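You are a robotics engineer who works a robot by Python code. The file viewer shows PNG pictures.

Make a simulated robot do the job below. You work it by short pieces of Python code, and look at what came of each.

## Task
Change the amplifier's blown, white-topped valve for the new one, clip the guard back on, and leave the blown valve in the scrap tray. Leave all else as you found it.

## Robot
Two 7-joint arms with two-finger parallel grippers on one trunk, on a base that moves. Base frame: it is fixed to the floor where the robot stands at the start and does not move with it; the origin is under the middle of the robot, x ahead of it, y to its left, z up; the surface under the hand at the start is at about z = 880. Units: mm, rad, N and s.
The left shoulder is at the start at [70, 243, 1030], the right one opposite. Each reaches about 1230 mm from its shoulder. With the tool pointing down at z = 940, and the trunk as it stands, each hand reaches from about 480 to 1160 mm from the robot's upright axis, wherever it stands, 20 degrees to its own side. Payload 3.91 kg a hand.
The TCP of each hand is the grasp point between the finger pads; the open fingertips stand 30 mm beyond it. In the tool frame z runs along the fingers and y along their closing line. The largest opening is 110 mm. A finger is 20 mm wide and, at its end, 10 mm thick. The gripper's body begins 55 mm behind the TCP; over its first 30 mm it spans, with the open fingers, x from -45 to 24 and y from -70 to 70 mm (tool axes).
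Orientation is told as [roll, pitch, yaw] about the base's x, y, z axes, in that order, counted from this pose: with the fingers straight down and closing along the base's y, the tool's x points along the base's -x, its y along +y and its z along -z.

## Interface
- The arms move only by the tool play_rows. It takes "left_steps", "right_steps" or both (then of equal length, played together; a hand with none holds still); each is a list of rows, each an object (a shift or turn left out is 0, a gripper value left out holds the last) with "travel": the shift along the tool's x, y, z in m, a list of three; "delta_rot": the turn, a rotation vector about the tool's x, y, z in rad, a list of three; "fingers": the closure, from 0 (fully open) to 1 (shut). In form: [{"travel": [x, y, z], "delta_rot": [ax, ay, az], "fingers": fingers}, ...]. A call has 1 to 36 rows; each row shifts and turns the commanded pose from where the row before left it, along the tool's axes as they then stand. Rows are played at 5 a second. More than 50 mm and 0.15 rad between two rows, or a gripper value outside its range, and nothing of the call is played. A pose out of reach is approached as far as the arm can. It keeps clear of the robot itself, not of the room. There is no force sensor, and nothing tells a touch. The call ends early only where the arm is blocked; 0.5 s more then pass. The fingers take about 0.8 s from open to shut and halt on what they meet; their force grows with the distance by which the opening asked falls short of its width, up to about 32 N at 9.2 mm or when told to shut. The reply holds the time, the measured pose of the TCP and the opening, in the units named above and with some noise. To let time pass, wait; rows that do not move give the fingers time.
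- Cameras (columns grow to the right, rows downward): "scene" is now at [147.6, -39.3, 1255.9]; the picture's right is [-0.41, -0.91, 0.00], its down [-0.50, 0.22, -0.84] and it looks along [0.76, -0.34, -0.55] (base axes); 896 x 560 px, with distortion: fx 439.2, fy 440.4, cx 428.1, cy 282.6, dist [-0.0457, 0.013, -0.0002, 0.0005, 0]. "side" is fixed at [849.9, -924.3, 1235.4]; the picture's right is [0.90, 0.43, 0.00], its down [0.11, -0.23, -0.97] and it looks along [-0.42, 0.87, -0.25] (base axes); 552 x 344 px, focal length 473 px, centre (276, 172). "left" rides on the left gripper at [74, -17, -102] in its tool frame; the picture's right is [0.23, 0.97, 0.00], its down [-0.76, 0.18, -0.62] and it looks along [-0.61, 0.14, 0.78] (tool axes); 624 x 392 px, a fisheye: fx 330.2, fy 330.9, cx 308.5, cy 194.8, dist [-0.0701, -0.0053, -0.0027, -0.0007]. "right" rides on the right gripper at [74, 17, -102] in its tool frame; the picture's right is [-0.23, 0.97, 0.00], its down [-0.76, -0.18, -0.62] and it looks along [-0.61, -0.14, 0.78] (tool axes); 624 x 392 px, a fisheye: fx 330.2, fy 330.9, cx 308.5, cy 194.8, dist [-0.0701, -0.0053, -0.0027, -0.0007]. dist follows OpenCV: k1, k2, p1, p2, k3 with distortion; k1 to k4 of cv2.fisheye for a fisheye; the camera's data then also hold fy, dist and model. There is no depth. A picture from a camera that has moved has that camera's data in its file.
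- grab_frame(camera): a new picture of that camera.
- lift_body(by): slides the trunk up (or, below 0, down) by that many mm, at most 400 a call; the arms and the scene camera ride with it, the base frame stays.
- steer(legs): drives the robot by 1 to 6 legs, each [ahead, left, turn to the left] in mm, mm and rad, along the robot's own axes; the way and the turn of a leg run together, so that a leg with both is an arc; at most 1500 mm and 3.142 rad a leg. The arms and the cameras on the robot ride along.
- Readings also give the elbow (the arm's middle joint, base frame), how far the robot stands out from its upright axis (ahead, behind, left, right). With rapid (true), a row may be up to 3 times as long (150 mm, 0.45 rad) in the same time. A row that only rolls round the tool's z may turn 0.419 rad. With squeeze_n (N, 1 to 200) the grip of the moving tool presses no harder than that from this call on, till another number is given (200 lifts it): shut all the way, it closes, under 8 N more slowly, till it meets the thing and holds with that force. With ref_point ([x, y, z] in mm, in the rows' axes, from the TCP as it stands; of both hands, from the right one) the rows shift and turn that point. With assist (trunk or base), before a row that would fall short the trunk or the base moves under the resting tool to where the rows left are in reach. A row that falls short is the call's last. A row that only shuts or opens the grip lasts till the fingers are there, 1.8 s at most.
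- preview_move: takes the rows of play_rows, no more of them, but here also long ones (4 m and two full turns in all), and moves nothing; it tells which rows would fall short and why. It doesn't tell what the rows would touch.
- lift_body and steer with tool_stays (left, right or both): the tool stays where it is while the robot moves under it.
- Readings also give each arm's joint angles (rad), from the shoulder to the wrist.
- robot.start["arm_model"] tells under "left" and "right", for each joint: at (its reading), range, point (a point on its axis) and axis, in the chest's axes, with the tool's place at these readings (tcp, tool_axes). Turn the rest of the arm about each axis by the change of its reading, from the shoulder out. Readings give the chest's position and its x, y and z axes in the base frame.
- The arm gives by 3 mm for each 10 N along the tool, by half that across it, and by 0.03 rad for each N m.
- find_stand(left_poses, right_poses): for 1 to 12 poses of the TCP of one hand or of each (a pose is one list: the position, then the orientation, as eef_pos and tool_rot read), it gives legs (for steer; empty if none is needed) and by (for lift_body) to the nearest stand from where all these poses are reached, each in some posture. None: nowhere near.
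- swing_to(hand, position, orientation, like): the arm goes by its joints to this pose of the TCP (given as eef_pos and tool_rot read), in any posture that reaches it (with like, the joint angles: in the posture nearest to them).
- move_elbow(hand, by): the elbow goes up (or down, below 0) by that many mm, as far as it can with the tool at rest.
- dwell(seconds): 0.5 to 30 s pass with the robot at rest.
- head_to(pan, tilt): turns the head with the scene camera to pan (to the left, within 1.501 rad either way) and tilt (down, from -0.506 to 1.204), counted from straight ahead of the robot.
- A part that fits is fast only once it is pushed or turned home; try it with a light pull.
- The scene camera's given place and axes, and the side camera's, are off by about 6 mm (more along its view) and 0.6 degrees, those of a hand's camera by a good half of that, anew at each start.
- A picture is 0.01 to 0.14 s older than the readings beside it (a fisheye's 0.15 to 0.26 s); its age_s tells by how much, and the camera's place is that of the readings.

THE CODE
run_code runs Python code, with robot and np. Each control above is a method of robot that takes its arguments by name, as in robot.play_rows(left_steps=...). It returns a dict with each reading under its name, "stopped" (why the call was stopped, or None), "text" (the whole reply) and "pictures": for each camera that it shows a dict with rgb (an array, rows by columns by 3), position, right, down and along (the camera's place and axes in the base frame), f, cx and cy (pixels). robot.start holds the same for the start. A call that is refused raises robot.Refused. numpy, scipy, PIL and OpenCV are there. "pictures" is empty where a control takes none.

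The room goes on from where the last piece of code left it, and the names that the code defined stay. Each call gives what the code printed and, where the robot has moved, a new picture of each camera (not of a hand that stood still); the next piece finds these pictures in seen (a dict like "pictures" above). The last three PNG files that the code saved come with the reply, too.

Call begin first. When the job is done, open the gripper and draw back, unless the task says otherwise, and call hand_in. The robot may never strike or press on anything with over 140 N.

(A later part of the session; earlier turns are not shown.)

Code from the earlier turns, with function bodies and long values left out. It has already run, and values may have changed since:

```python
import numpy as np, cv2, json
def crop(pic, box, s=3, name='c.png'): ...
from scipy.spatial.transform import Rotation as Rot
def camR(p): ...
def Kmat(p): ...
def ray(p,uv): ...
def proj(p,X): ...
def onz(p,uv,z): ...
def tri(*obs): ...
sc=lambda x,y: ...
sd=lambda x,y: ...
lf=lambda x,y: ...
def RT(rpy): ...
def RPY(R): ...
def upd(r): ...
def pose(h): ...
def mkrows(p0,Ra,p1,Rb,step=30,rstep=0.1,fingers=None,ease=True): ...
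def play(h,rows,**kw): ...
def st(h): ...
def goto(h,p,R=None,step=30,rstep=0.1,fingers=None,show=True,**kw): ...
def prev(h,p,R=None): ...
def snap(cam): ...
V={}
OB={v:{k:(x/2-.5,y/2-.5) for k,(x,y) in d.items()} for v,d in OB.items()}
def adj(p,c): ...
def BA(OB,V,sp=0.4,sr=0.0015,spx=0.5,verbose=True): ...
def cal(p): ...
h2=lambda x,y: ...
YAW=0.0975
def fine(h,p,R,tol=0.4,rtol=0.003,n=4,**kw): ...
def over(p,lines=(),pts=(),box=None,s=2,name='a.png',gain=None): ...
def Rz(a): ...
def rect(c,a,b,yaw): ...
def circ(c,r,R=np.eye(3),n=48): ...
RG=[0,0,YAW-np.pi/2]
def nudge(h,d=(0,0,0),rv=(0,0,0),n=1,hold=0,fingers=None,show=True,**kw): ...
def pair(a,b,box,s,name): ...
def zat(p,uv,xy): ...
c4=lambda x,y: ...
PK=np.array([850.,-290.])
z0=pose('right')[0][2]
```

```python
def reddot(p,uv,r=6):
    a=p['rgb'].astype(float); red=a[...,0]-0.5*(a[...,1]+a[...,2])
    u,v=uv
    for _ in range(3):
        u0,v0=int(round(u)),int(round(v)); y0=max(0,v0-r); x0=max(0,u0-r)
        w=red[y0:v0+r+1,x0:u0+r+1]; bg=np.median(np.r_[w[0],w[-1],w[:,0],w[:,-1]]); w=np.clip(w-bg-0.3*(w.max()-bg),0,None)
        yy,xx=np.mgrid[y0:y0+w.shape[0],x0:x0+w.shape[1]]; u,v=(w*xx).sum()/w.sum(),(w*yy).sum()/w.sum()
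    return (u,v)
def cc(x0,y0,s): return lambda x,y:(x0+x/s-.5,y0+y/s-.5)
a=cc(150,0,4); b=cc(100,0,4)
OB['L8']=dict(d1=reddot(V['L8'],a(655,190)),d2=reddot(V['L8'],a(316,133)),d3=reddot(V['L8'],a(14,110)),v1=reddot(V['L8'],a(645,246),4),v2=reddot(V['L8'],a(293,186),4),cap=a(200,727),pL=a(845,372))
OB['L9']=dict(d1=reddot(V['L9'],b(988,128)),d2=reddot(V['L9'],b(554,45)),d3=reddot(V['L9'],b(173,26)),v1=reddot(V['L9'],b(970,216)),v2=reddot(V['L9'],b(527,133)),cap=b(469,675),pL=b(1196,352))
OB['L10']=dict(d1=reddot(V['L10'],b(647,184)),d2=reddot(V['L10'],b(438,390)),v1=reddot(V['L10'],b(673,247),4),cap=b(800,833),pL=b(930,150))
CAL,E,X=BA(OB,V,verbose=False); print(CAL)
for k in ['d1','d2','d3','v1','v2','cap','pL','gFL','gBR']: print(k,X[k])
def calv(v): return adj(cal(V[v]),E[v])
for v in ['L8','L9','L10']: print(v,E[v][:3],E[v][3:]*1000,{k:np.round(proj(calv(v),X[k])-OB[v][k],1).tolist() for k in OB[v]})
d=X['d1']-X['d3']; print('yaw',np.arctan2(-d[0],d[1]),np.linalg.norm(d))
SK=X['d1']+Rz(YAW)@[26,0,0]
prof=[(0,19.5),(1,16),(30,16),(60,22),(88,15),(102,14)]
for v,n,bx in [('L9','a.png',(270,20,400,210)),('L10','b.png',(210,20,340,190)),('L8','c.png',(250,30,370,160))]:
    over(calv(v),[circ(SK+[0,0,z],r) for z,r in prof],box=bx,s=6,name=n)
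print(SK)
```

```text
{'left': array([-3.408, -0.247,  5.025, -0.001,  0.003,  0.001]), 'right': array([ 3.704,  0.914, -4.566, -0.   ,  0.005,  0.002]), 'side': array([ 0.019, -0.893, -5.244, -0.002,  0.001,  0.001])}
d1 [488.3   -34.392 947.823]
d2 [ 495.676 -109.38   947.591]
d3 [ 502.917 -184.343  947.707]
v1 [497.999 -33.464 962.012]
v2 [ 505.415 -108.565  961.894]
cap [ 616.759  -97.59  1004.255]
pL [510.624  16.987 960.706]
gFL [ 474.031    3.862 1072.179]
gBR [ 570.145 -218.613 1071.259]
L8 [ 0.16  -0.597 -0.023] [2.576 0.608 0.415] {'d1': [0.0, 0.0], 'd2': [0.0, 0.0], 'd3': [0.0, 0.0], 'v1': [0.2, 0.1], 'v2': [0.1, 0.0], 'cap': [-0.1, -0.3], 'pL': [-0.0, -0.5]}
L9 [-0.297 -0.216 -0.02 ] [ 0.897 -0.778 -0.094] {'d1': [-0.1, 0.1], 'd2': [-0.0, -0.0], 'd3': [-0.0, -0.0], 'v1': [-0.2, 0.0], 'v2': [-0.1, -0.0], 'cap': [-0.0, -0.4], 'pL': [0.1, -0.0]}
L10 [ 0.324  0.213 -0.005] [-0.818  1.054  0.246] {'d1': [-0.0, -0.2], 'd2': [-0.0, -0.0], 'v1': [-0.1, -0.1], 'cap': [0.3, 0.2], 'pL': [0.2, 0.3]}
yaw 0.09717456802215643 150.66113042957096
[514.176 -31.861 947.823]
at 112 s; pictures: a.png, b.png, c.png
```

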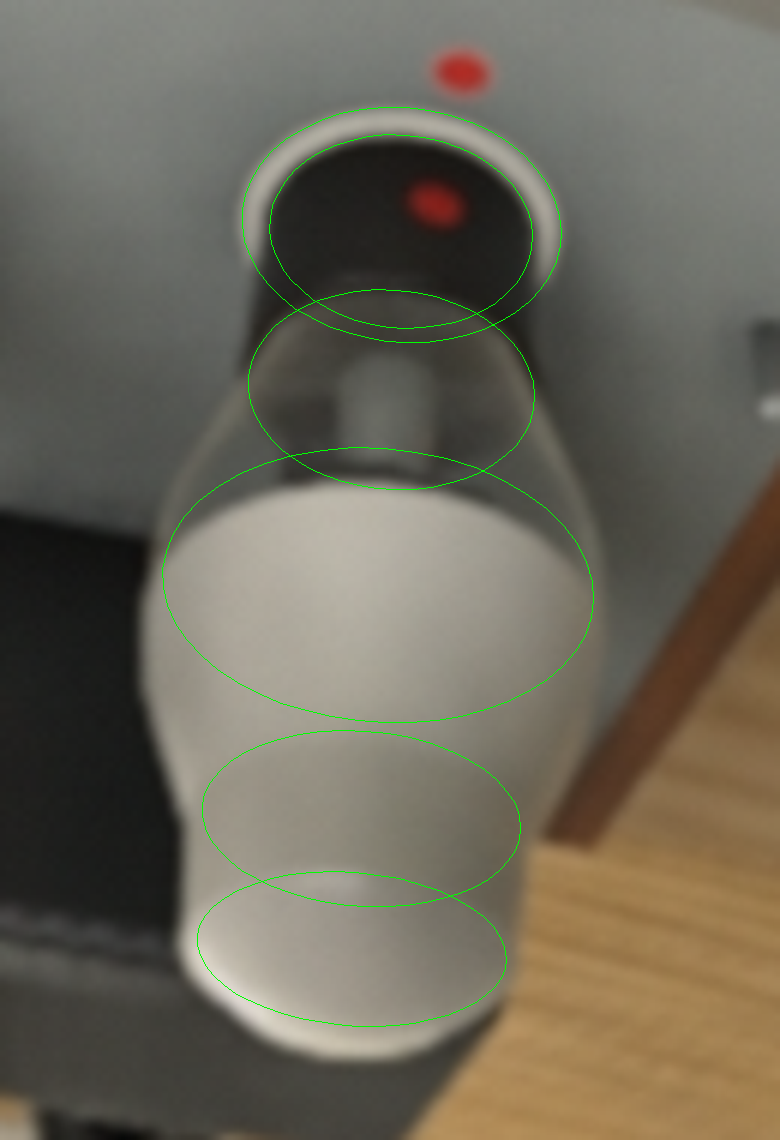

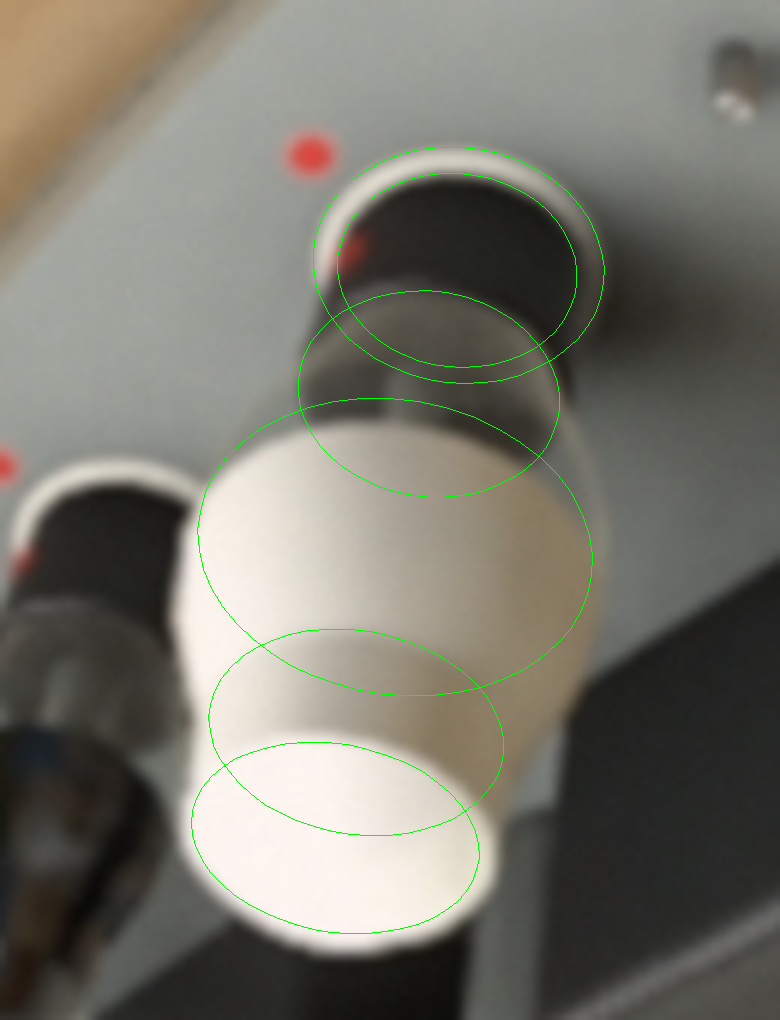

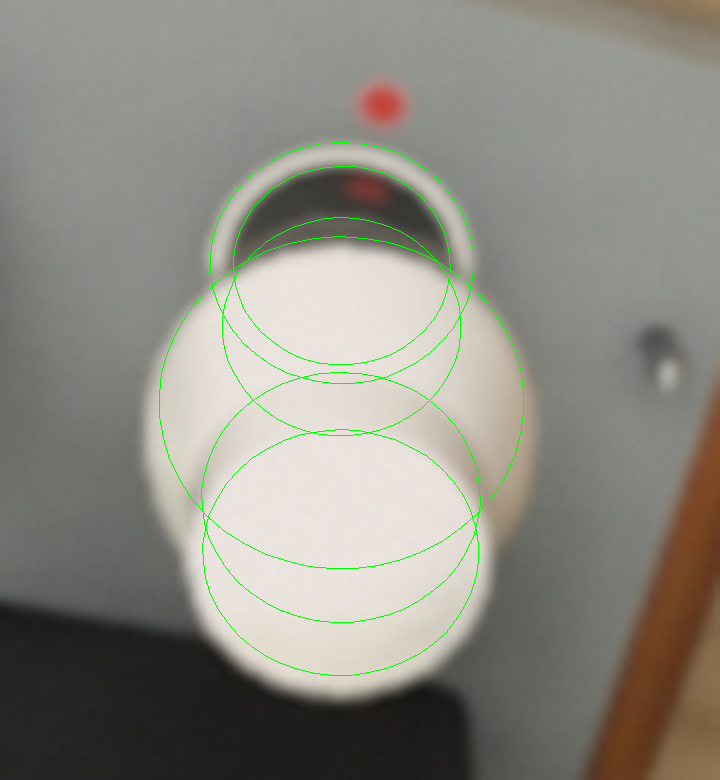

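```python
goto('left',[520,60,1180],[0,-0.1,-0.6])
goto('left',[700,200,1200],[0,0,1.0])
# tray measurement
c1=cal(V['R1']); c3=cal(V['R3'])
TR={}
TR['FR']=tri((c1,h2(209,99)),(c3,h2(990,281)))[0]; TR['BR']=tri((c1,h2(251,207)),(c3,h2(996,165)))[0]
TR['BL']=tri((c1,h2(464,127)),(c3,h2(766,175)))[0]; TR['FL']=tri((c1,h2(428,-3)),(c3,h2(781,304)))[0]
print(TR); TC=np.mean(list(TR.values()),0); print(TC)
RO=RT([0,-0.785,YAW]); BU=SK+[0,0,66]
PO=BU-RO[:,2]*15; print(PO)
prev('right',PO+[0,0,120],RO)
print(robot.find_stand(right_poses=[[*PO,*RPY(RO)],[*(PO+[0,0,120]),*RPY(RO)]])['text'])
```

```text
left [ 518.4   57.  1181.8] [-0.002 -0.096 -0.602] w 109.8 q [ 1.88   0.714 -1.48   2.314 -1.292  1.573 -2.126] elb [ 480.2  569.4 1335. ]
left [ 701.1  202.6 1202.2] [-0.001 -0.006  1.005] w 109.8 q [ 1.96   0.853 -1.665  1.943 -1.274  1.66  -1.047] elb [ 424.3  627.3 1338.4]
{'FR': array([ 456.621, -467.464,  923.613]), 'BR': array([ 547.11 , -461.292,  918.185]), 'BL': array([ 532.262, -292.544,  912.762]), 'FL': array([ 441.901, -298.89 ,  922.855])}
[ 494.474 -380.048  919.354]
[ 503.624  -32.893 1024.434]
right hand would fall short: row 13 (row 13: joint 4 at its end (1 is at the shoulder); short by 34.0 mm and 0.14 rad; the last pose is in reach with the trunk moved by -100.0 mm; with assist the robot looks for a place from which the rows are in reach)
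legs: [[-75.0, 0.0, 0.0]]
by: 0.0
at 118 s; pictures: scene, left, side
```

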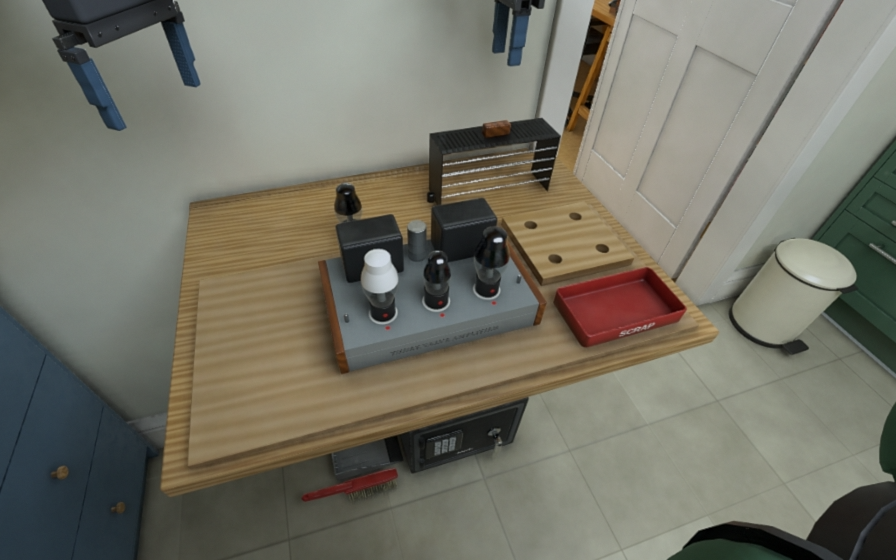

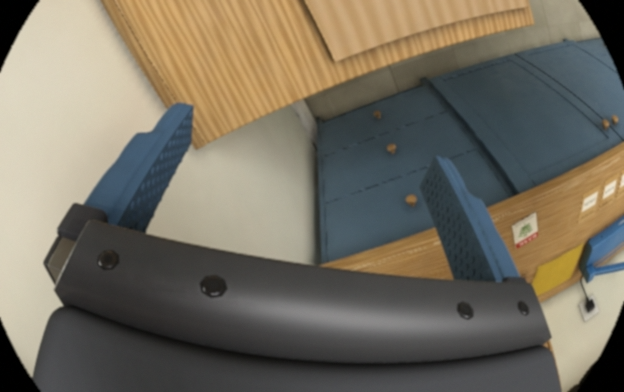

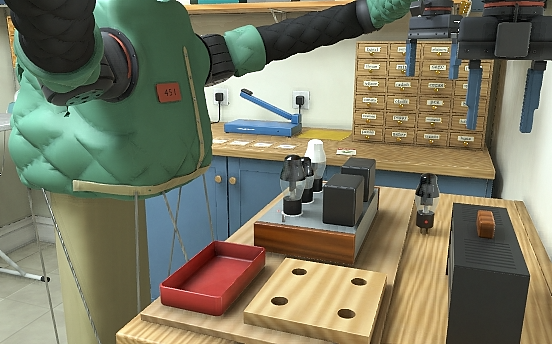

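```python
goto('right',[600,-200,1200],[0,0,-0.5],fingers=0.42)
r=upd(robot.lift_body(by=260,tool_stays='both')); print(r['text'])
upd(robot.head_to(pan=-0.25,tilt=1.0))
def prevseq(h,poses):
    p0,Ra=pose(h); rows=[]
    for p,R in poses:
        R=RT(R) if np.ndim(R)==1 else R; p=np.array(p,float)
        rows+=mkrows(p0,Ra,p,R,100,0.4,None,False); p0,Ra=p,R; print(len(rows),end=' ')
    print(robot.preview_move(**{h+'_steps':rows})['text'][:900])
T0=-0.68
RO=RT([0,T0,YAW]); PO=BU-RO[:,2]*15
TY=0.088
RL=RT([0,T0+1.466,TY-np.pi/2]); print('tool z at tray',RL[:,2],'valve down',RL@RO.T@[0,0,-1])
BT=np.array([*TC[:2],919])+Rz(TY)@[0,-19,0]; PL=BT-RL[:,2]*15; print(PL)
prevseq('right',[(PO+[0,0,90],RO),(PO,RO),(PO+[0,0,45],RO),([515,-33,1150],[0,0,YAW]),([500,-380,1150],[0,0,TY-np.pi/2]),(PL+[0,0,80],RL),(PL,RL)])
```

```text
right [ 600.  -199.4 1202.3] [ 0.003  0.003 -0.5  ] w 63.8 q [ 2.129  0.923 -1.801  2.162 -1.176  1.569 -1.442] elb [ 375.  -652.5 1381.8]
clock: 126.0
left_eef_pos: [700.8, 202.9, 1200.2]
left_tool_rot: [-0.001, -0.006, 1.005]
left_gripper_width: 109.8
left_joint angles: [1.691, 0.866, -1.84, 2.011, -1.588, 1.375, -0.998]
left_elbow: [446.7, 631.9, 1494.4]
right_eef_pos: [600.2, -198.9, 1200.6]
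right_tool_rot: [0.003, 0.004, -0.502]
right_gripper_width: 63.8
right_joint angles: [1.836, 0.913, -2.014, 2.236, -1.59, 1.285, -1.349]
right_elbow: [419.5, -651.1, 1534.9]
trunk travel left (down, up): [-905.0, 35.0]
robot x, y, heading: [1.5, -0.2, 0.0]
stands out: [765.0, 270.0, 718.0, 740.0]
chest position: [12.6, -0.5, 1456.5]
chest axes: [[1.0, 0.0, -0.0092], [0.0, 1.0, 0.0001], [0.0092, -0.0001, 1.0]]
head pan, tilt: [-0.201, 0.801]
tool z at tray [-0.062  0.705 -0.707] valve down [-0.087  0.991 -0.105]
[ 497.076 -409.546  929.6  ]
3 4 5 7 11 13 14 every row is in reach
at 127 s; pictures: scene, right, side
```

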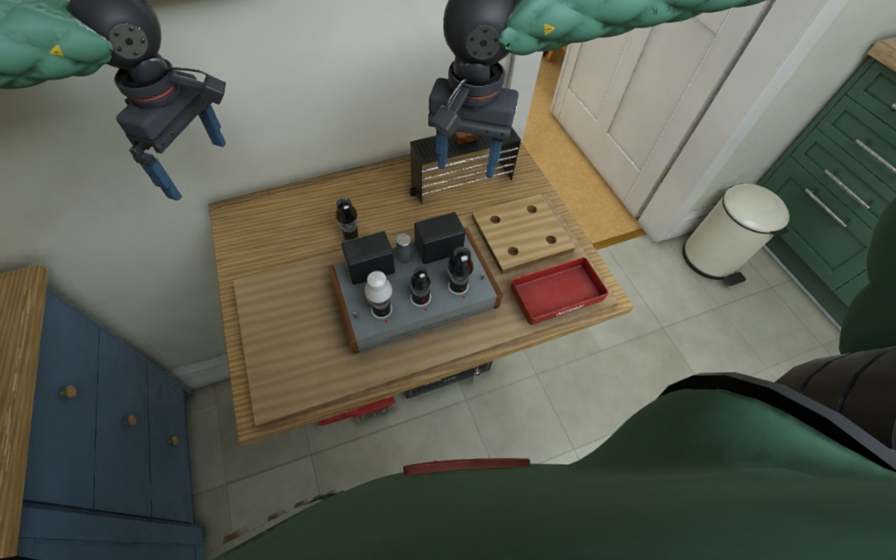

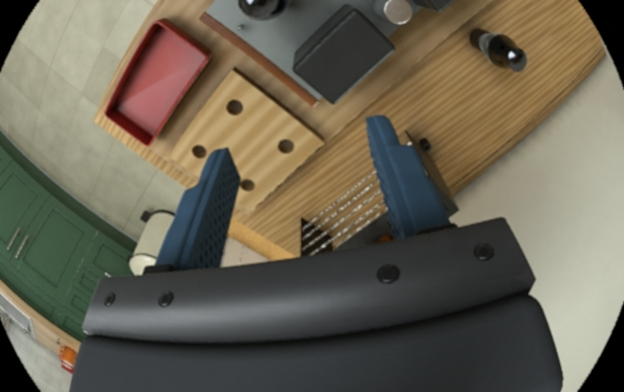

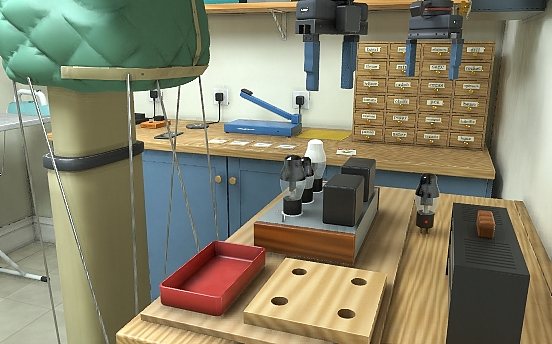

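```python
goto('right',PO+[0,0,120],RO,step=25)
goto('right',PO+[0,0,65],RO,step=15); upd(robot.dwell(seconds=0.5))
V['R6']=snap('right')
prof=[(0,19.5),(1,16),(28,16),(66,23),(88,16),(103,15)]
over(cal(V['R6']),[circ(SK+[0,0,z],r) for z,r in prof],pts=[X['d1'],X['d2'],X['v1']],box=(150,0,470,260),s=4)
```

```text
right [ 503.5  -30.7 1143.1] [ 0.004 -0.676  0.095] w 63.8 q [ 1.674  0.475 -2.152  2.499 -2.583  1.508 -1.018] elb [ 566.3 -459.5 1495. ]
right [ 504.7  -35.7 1092.5] [ 0.    -0.681  0.097] w 63.8 q [ 1.597  0.464 -2.213  2.45  -2.695  1.503 -1.004] elb [ 568.  -455.8 1458.8]
at 133 s; pictures: scene, right, side, a.png
```

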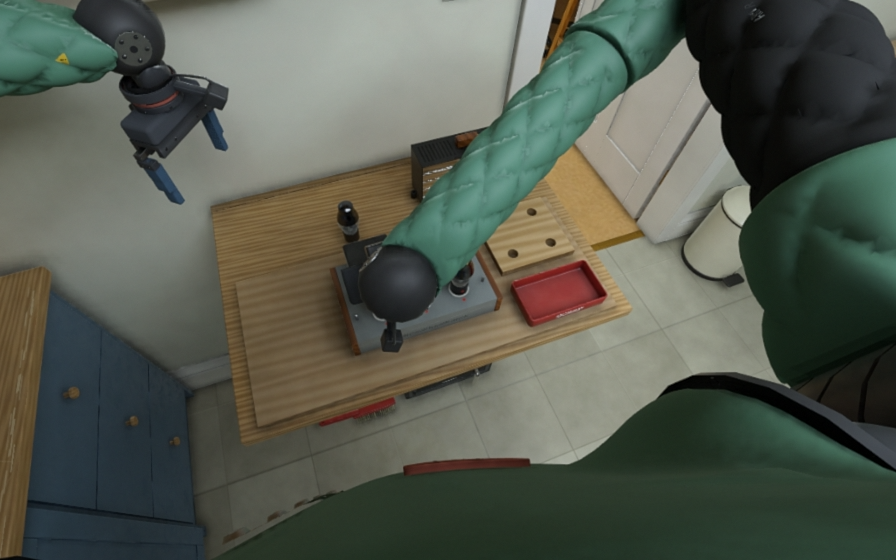

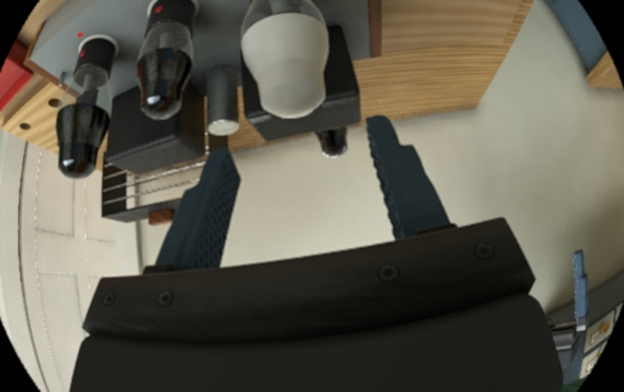

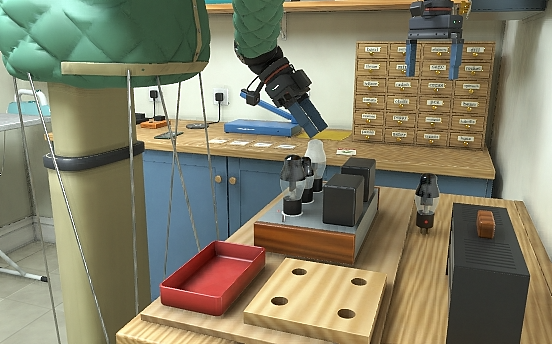

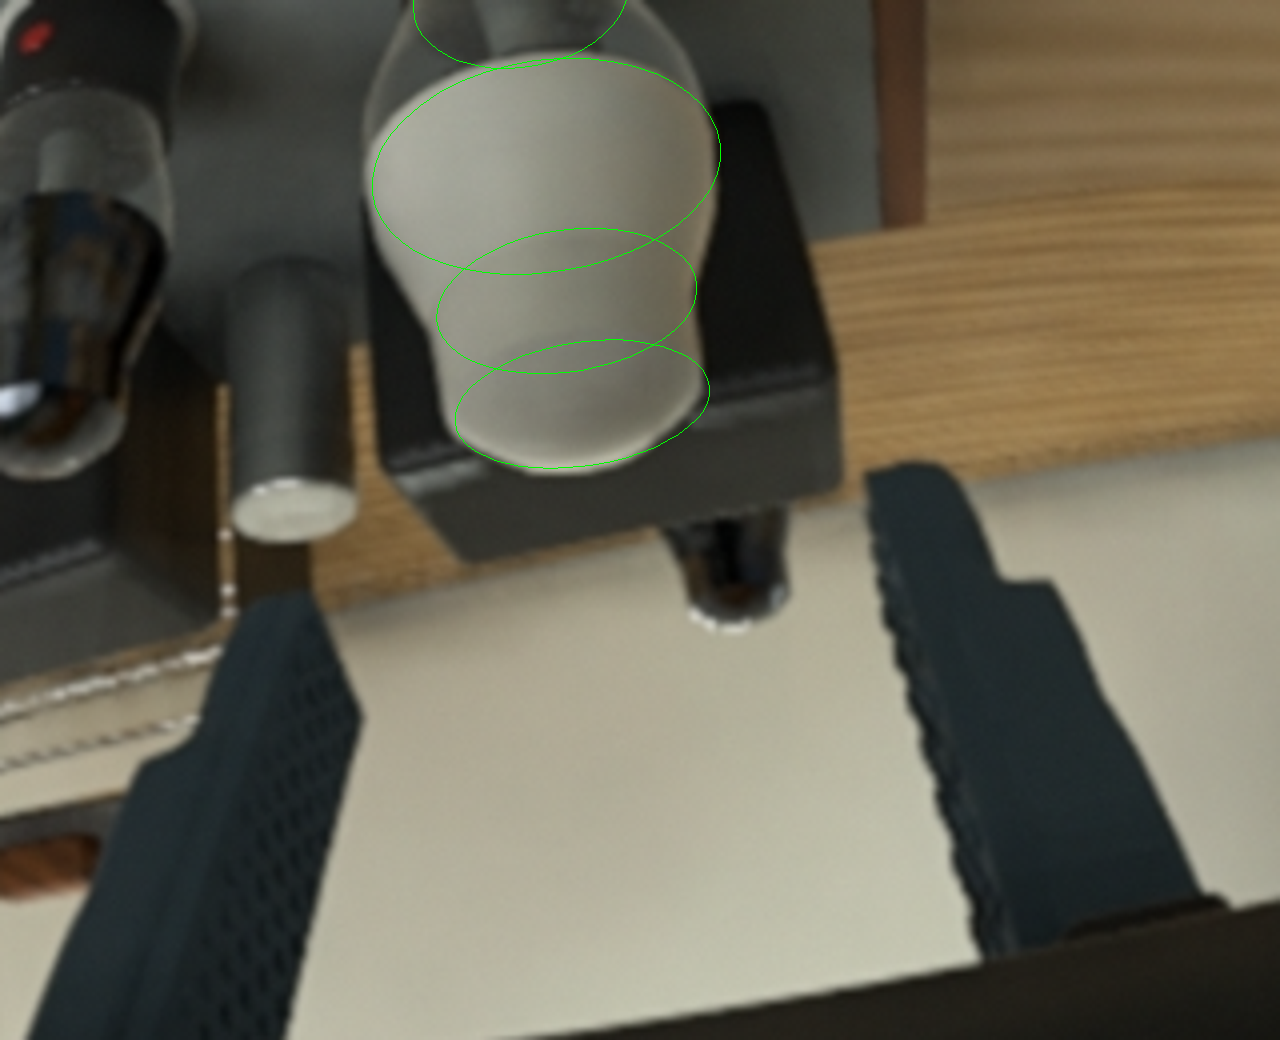

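```python
CMD={h:list(pose(h)) for h in('left','right')}
ERR={h:[] for h in CMD}
def play(h,rows,free=True,**kw):
    for i in range(0,len(rows),36):
        rr=rows[i:i+36]; r=upd(robot.play_rows(**{h+'_steps':rr},**kw))
        for row in rr:
            CMD[h][0]=CMD[h][0]+CMD[h][1]@np.array(row.get('travel',[0,0,0]),float)*1000
            CMD[h][1]=CMD[h][1]@Rot.from_rotvec(row.get('delta_rot',[0,0,0])).as_matrix()
        if r.get('stopped'):
            CMD[h]=list(pose(h)); ERR[h]=[]; break
    return r
def err(h):
    p,R=pose(h); return np.r_[p-CMD[h][0],Rot.from_matrix(R@CMD[h][1].T).as_rotvec()]
def learn(h,k=0.3):
    e=err(h); CMD[h][0]=CMD[h][0]+k*e[:3]; CMD[h][1]=Rot.from_rotvec(k*e[3:]).as_matrix()@CMD[h][1]
def goto(h,p,R=None,step=30,rstep=0.1,fingers=None,show=True,k=0.3,**kw):
    p0,Ra=CMD[h]; p=np.array(p,float)
    Rb=Ra if R is None else (RT(R) if np.ndim(R)==1 else R)
    r=play(h,mkrows(p0,Ra,p,Rb,step,rstep,fingers),**kw); e=err(h); learn(h,k)
    if show: st(h); print('   err',e[:3],e[3:]*1000)
    return r
def fine(h,p,R,tol=0.6,rtol=0.005,n=10,W=(1,1,0.4),**kw):
    Rb=RT(R) if np.ndim(R)==1 else R
    for i in range(n):
        p0,Ra=pose(h); e=np.linalg.norm((np.array(p)-p0)*W); er=Rot.from_matrix(Ra.T@Rb).magnitude()
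        if e<tol and er<rtol: break
        goto(h,p,Rb,show=False,**kw)
    print(i,end=' '); st(h)
PO=BU+[0,-0.5,0]-RO[:,2]*15
goto('right',PO+[0,0,40],RO,step=8,k=0.5)
goto('right',PO+[0,0,20],RO,step=8,k=0.4)
goto('right',PO,RO,step=8); fine('right',PO,RO)
upd(robot.dwell(seconds=0.5)); V['R7']=snap('right')
over(cal(V['R7']),[circ(SK+[0,0,z],r) for z,r in prof],pts=[X['d1'],X['d2'],X['v1']],box=(150,0,470,280),s=4)
```

```text
right [ 505.6  -32.7 1065.9] [-0.002 -0.681  0.097] w 63.8 q [ 1.555  0.45  -2.236  2.417 -2.74   1.501 -0.993] elb [ 570.2 -453.3 1433.3]
   err [0.811 0.58  0.413] [-1.45  -1.146 -1.758]
right [ 504.   -33.9 1045.7] [-0.002 -0.681  0.097] w 63.8 q [ 1.525  0.447 -2.255  2.393 -2.777  1.492 -0.988] elb [ 567.4 -452.1 1419.9]
   err [-0.789 -0.62   0.213] [-1.45  -1.146 -1.758]
right [ 504.3  -32.9 1024.8] [-0.002 -0.681  0.097] w 63.8 q [ 1.496  0.435 -2.279  2.36  -2.812  1.482 -0.974] elb [ 567.7 -441.2 1408.2]
   err [-0.489  0.38  -0.687] [-1.45  -1.146 -1.758]
9 right [ 505.7  -32.9 1025.6] [ 0.008 -0.68   0.093] w 63.8 q [ 1.496  0.438 -2.278  2.363 -2.815  1.477 -0.972] elb [ 567.3 -447.7 1410.4]
at 142 s; pictures: scene, right, side, a.png
```

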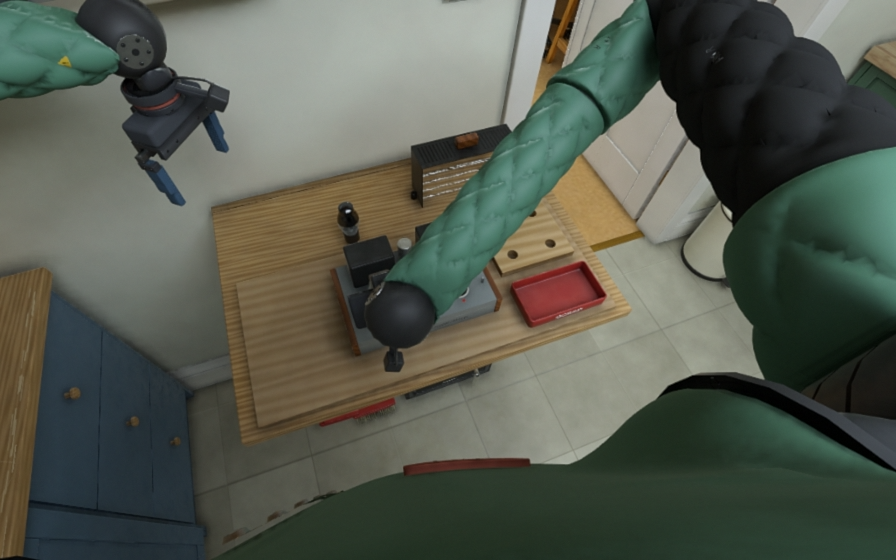

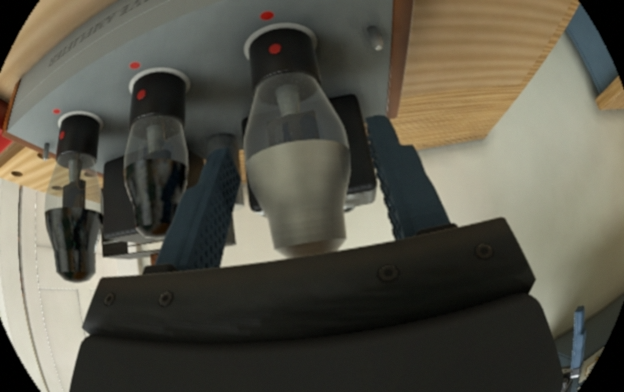

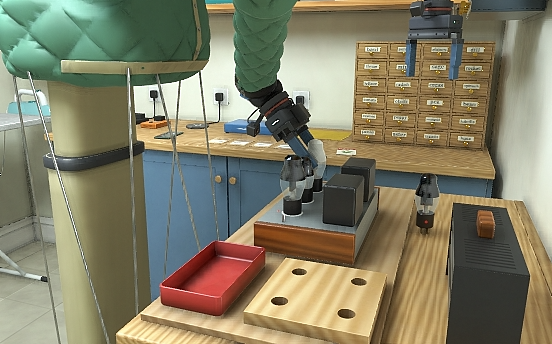

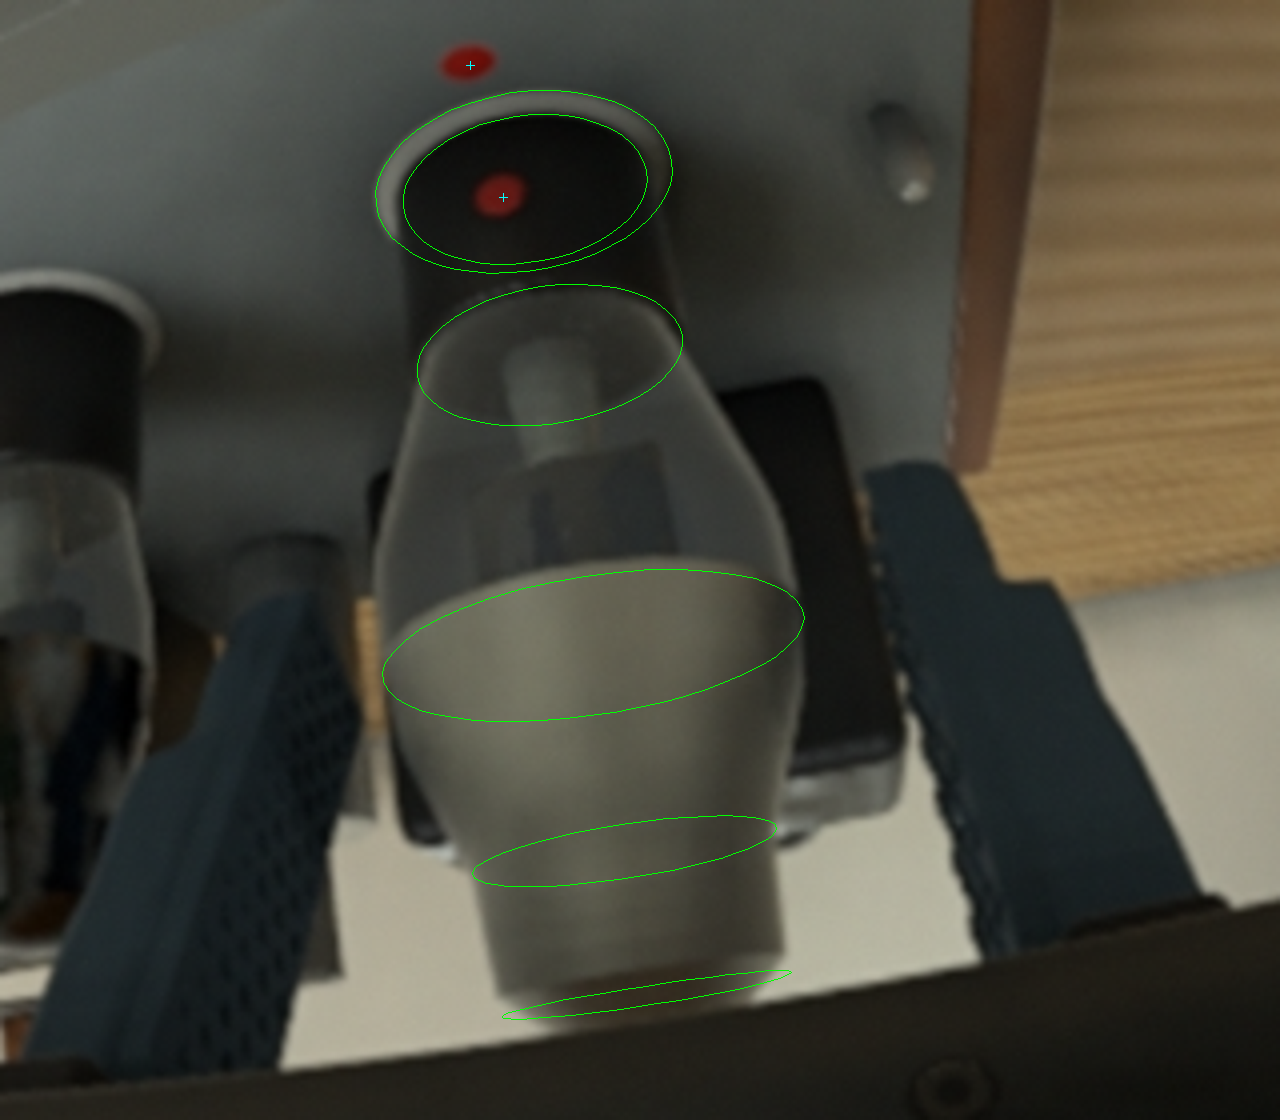

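```python
play('right',[{'fingers':0.52},{}],squeeze_n=20); play('right',[{'fingers':1.0},{},{},{}],squeeze_n=20); st('right')
upd(robot.dwell(seconds=0.5)); V['R8']=snap('right'); OP=pose('right')
for i in range(5):
    nudge('right',(0,0,2),hold=2); print('    err',err('right')[:3])
V['R9']=snap('right')
pair(V['R8'],V['R9'],(200,0,400,280),4,'a.png')
```

```text
right [ 505.7  -33.2 1025.4] [ 0.002 -0.677  0.102] w 45.2 q [ 1.499  0.438 -2.279  2.361 -2.812  1.471 -0.981] elb [ 568.7 -446.2 1409.4]
[0. 0. 2.] -> [ 506.1  -33.2 1025.4] [ 0.002 -0.672  0.102] w 45.2 t 145.9
    err [ 1.043 -0.033 -2.121]
[0. 0. 2.] -> [ 505.6  -33.1 1027.9] [ 0.    -0.672  0.102] w 45.2 t 146.6
    err [ 0.559  0.069 -1.621]
[0. 0. 2.] -> [ 504.9  -31.6 1032.1] [-0.004 -0.679  0.105] w 45.2 t 147.4
    err [-0.125  1.574  0.579]
[0. 0. 2.] -> [ 505.2  -32.3 1033.3] [-0.005 -0.676  0.105] w 45.2 t 148.0
    err [ 0.176  0.884 -0.221]
[0. 0. 2.] -> [ 504.1  -33.  1035.6] [ 0.004 -0.676  0.101] w 45.2 t 148.8
    err [-0.917  0.197  0.079]
at 149 s; pictures: scene, right, side, a.png
```

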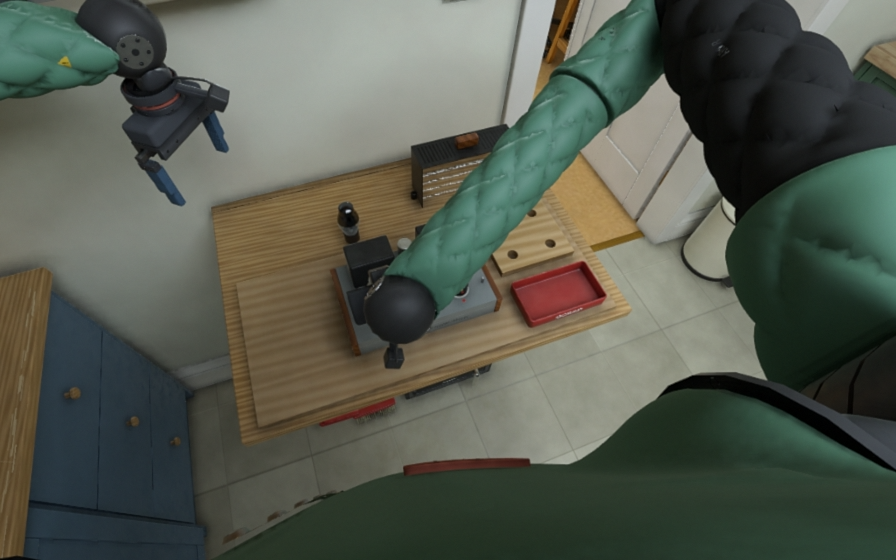

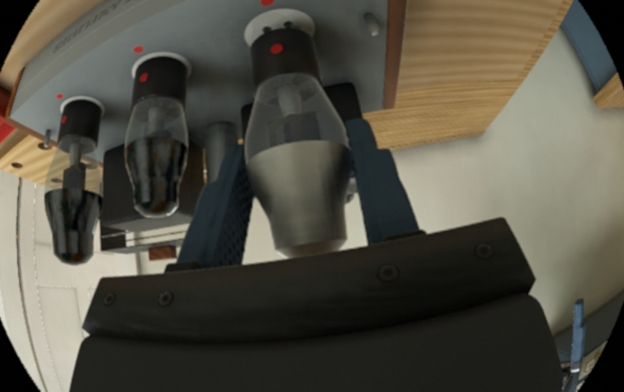

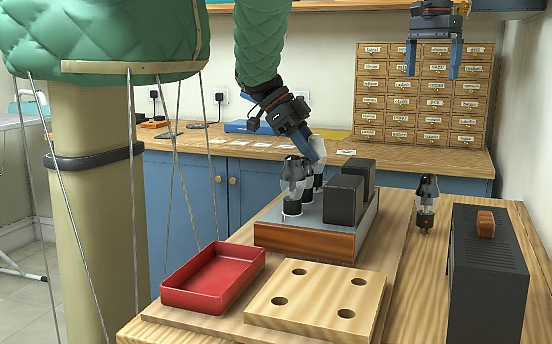

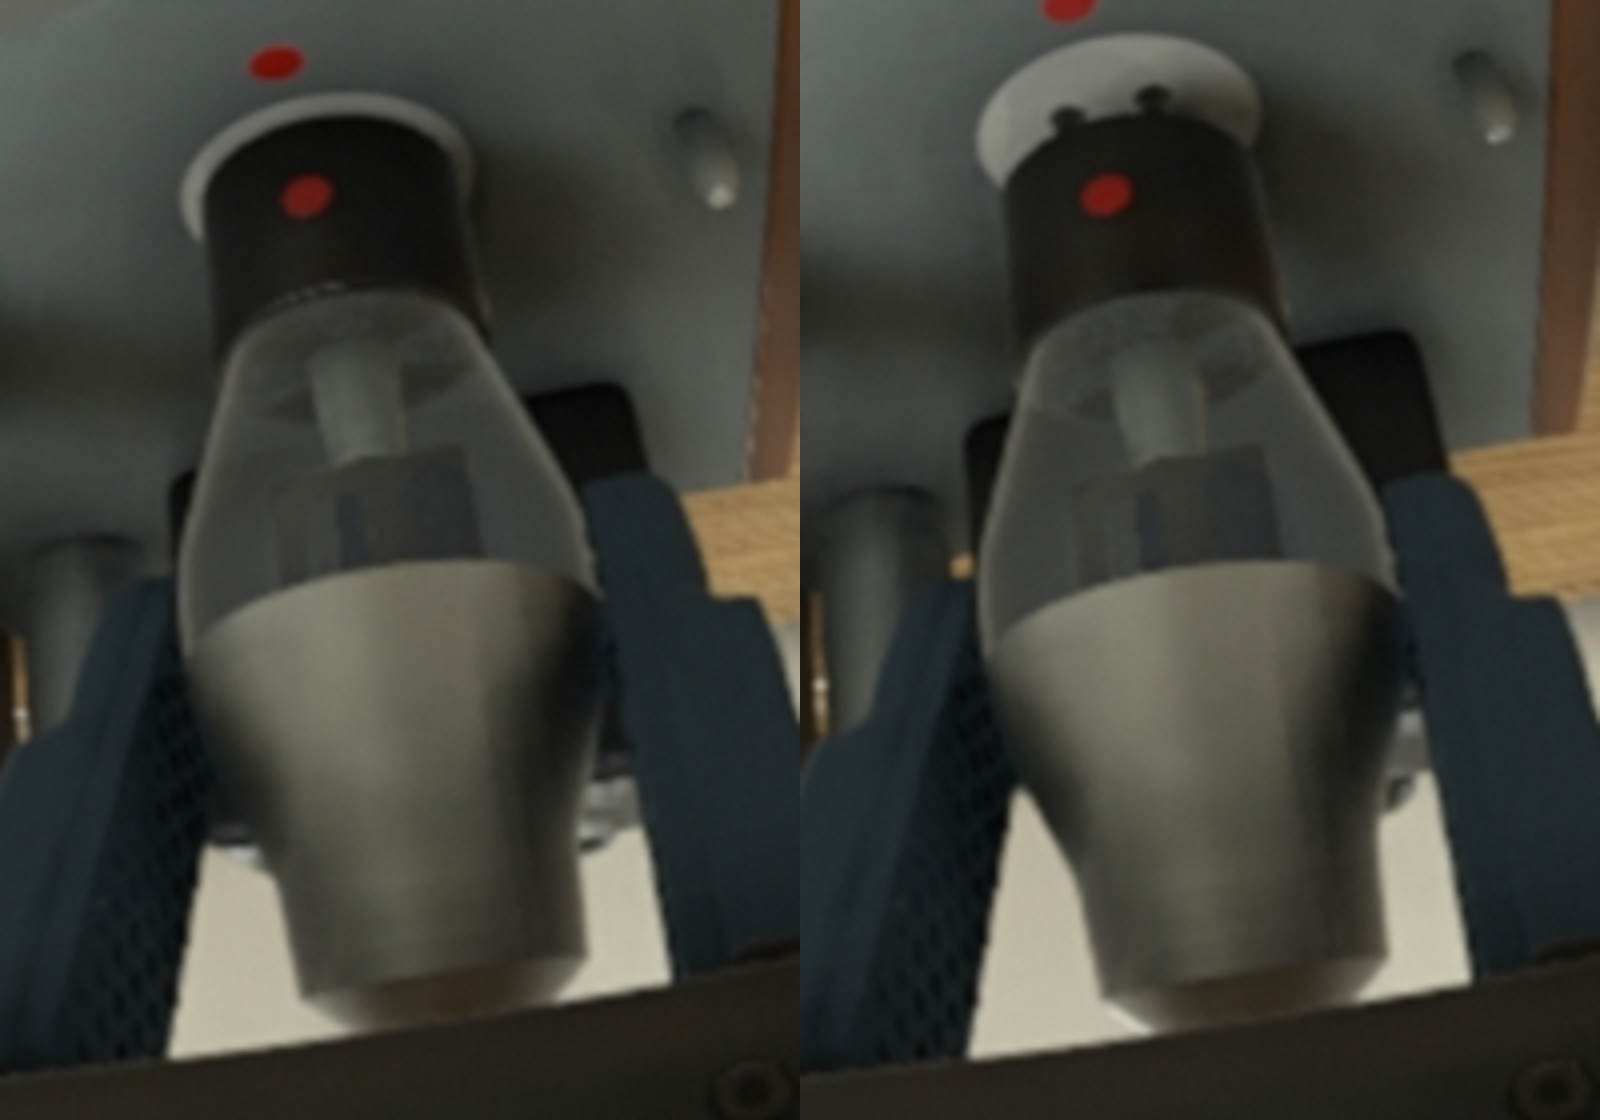

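```python
nudge('right',(0,0,6),n=3,hold=2); V['R10']=snap('right')
nudge('right',(0,0,30),n=6,hold=2); V['R11']=snap('right')
pair(V['R10'],V['R11'],(230,0,340,90),7,'a.png')
goto('right',[515,-33,1165],[0,0,YAW],step=15,rstep=0.06)
goto('right',[500,-380,1165],[0,0,TY-np.pi/2],step=25,rstep=0.1)
goto('right',PL+[0,0,90],RL,step=15,rstep=0.07); upd(robot.dwell(seconds=0.5))
V['R12']=snap('right'); V['D12']=snap('side')
crop(V['D12'],(130,130,330,330),5,'b.png')
```

```text
[0. 0. 6.] -> [ 504.2  -33.7 1041.8] [ 0.003 -0.675  0.099] w 45.2 t 149.9
[ 0.  0. 30.] -> [ 503.6  -32.2 1071.3] [ 0.004 -0.676  0.099] w 45.2 t 151.6
right [ 514.3  -34.5 1163. ] [-0.001 -0.002  0.099] w 45.2 q [ 1.778  0.55  -2.039  2.309 -1.695  1.19  -1.499] elb [ 542.4 -497.7 1552. ]
   err [-0.7 -1.5 -2. ] [-0.799 -2.088  1.499]
right [ 500.4 -380.5 1165.6] [-0.004 -0.002 -1.481] w 45.2 q [ 1.88   1.388 -2.142  2.391 -1.737  1.351 -0.654] elb [ 198.7 -767.9 1476.3]
   err [ 0.4 -0.5  0.6] [-2.347  3.807  1.792]
right [ 499.6 -410.9 1019.9] [ 0.002  0.789 -1.484] w 45.2 q [ 1.536  1.471 -2.173  2.051 -0.923  0.78  -1.628] elb [ 153.1 -777.8 1431.4]
   err [ 2.524 -1.354  0.3  ] [ 3.112 -1.144 -2.621]
at 164 s; pictures: scene, right, side, a.png, b.png
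```

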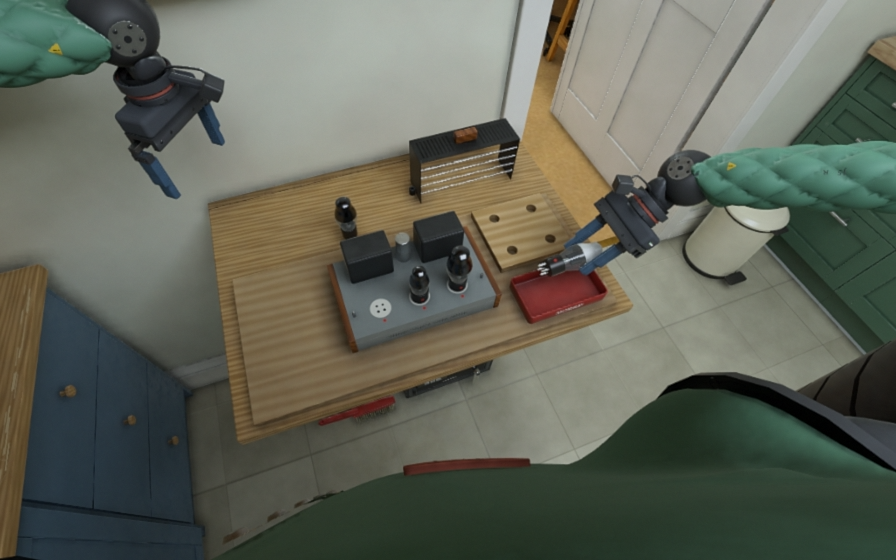

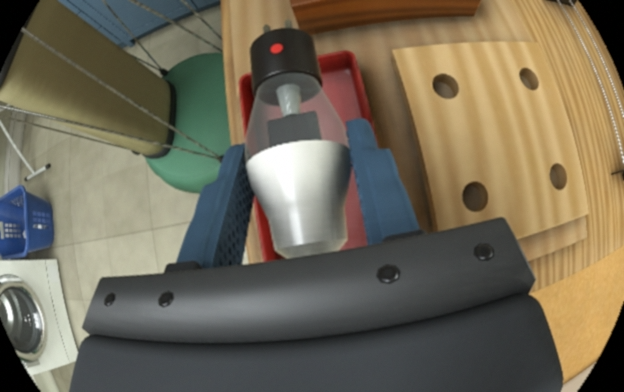

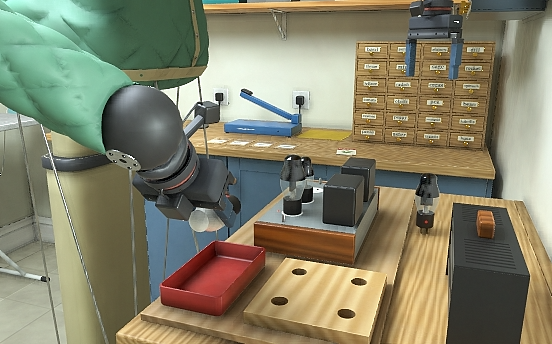

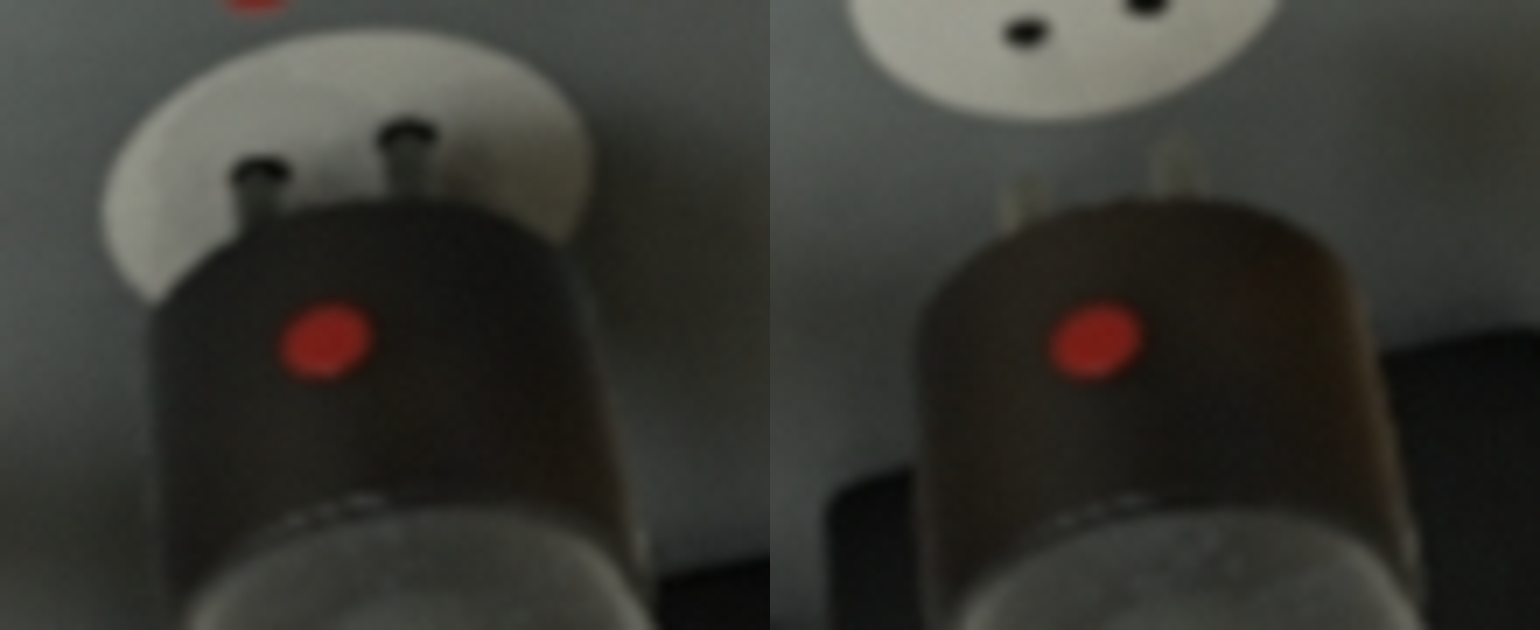

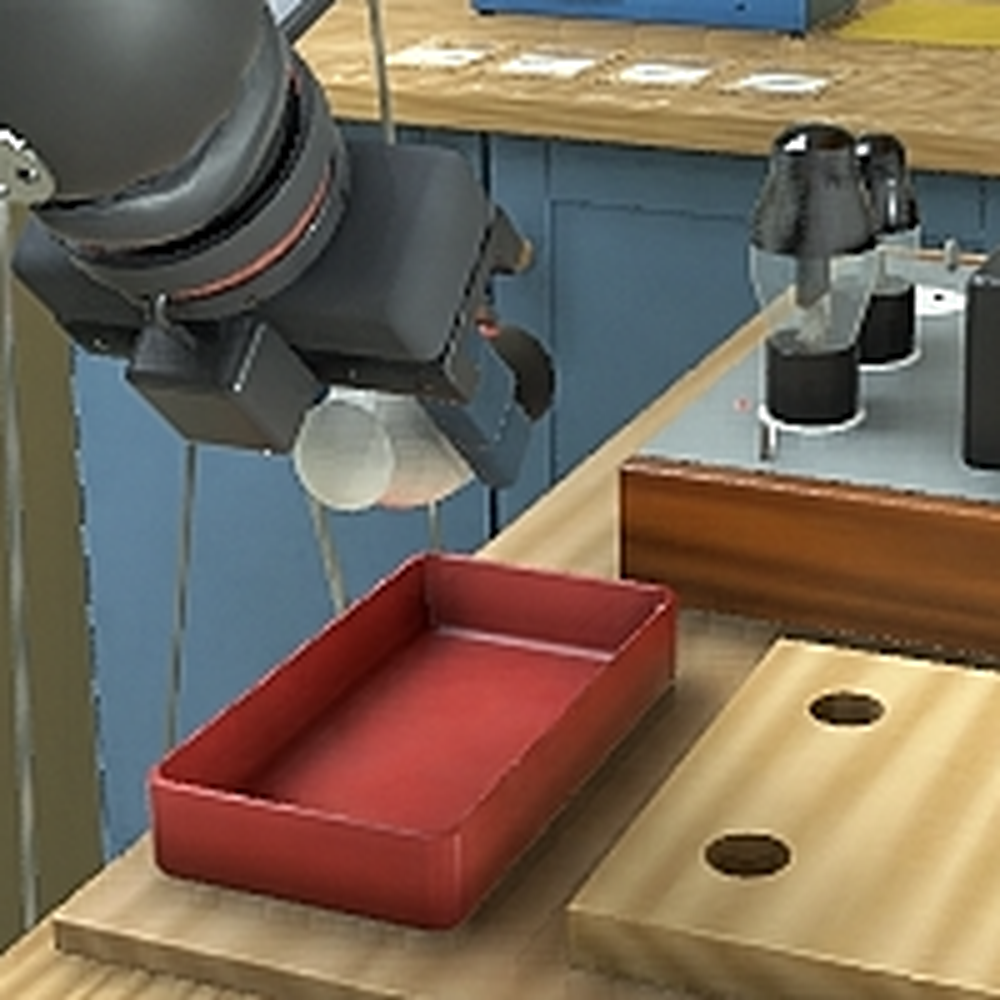

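```python
Dc=cal(V['D0']); c5=cc(130,130,5); c1=cal(V['R1']); c3=cal(V['R3']); c12=cal(V['R12'])
TR={}
TR['FR']=tri((c1,h2(209,99)),(c3,h2(990,281)),(Dc,c5(150,775))); TR['BR']=tri((c1,h2(251,207)),(c3,h2(996,165)),(Dc,c5(462,838)))
TR['BL']=tri((c1,h2(464,127)),(c3,h2(766,175)),(Dc,c5(679,590))); TR['FL']=tri((c3,h2(781,304)),(Dc,c5(426,552)))
print(TR); TC=np.mean([v[0] for v in TR.values()],0); print(TC)
print('bottom',zat(Dc,c5(156,872),TR['FR'][0][:2]),zat(Dc,c5(457,928),TR['BR'][0][:2]),'floor',zat(Dc,c5(432,630),TR['FL'][0][:2]+[2,-2]))
BT=np.array([*TC[:2],917])+Rz(TY)@[0,-19,0]; PL=BT-RL[:,2]*15; print(PL)
goto('right',PL+[0,0,30],RL,step=10); upd(robot.dwell(seconds=0.5))
V['R13']=snap('right'); V['D13']=snap('side')
over(cal(V['R13']),[rect([*TC[:2],TC[2]],46,85,TY)],box=(150,0,470,280),s=4)
crop(V['D13'],(130,170,300,330),6,'b.png')
```

```text
{'FR': (array([ 456.513, -467.471,  923.746]), [3.0, 2.8, 0.3]), 'BR': (array([ 548.056, -458.144,  922.084]), [2.1, 1.7, 1.8]), 'BL': (array([ 531.669, -290.953,  920.585]), [1.4, 3.2, 2.5]), 'FL': (array([ 440.765, -303.251,  923.56 ]), [0.5, 0.5])}
[ 494.251 -379.955  922.494]
bottom [ 456.174 -467.762  894.322] [ 547.837 -458.286  895.805] floor [ 442.861 -305.188  896.545]
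[ 496.853 -409.453  927.6  ]
right [ 499.6 -407.7  958. ] [ 0.002  0.787 -1.482] w 45.2 q [ 1.421  1.4   -2.164  1.983 -0.871  0.696 -1.73 ] elb [ 187.4 -767.8 1415.1]
   err [2.747 1.753 0.4  ] [ 1.121 -1.319 -0.619]
at 167 s; pictures: scene, right, side, a.png, b.png
```

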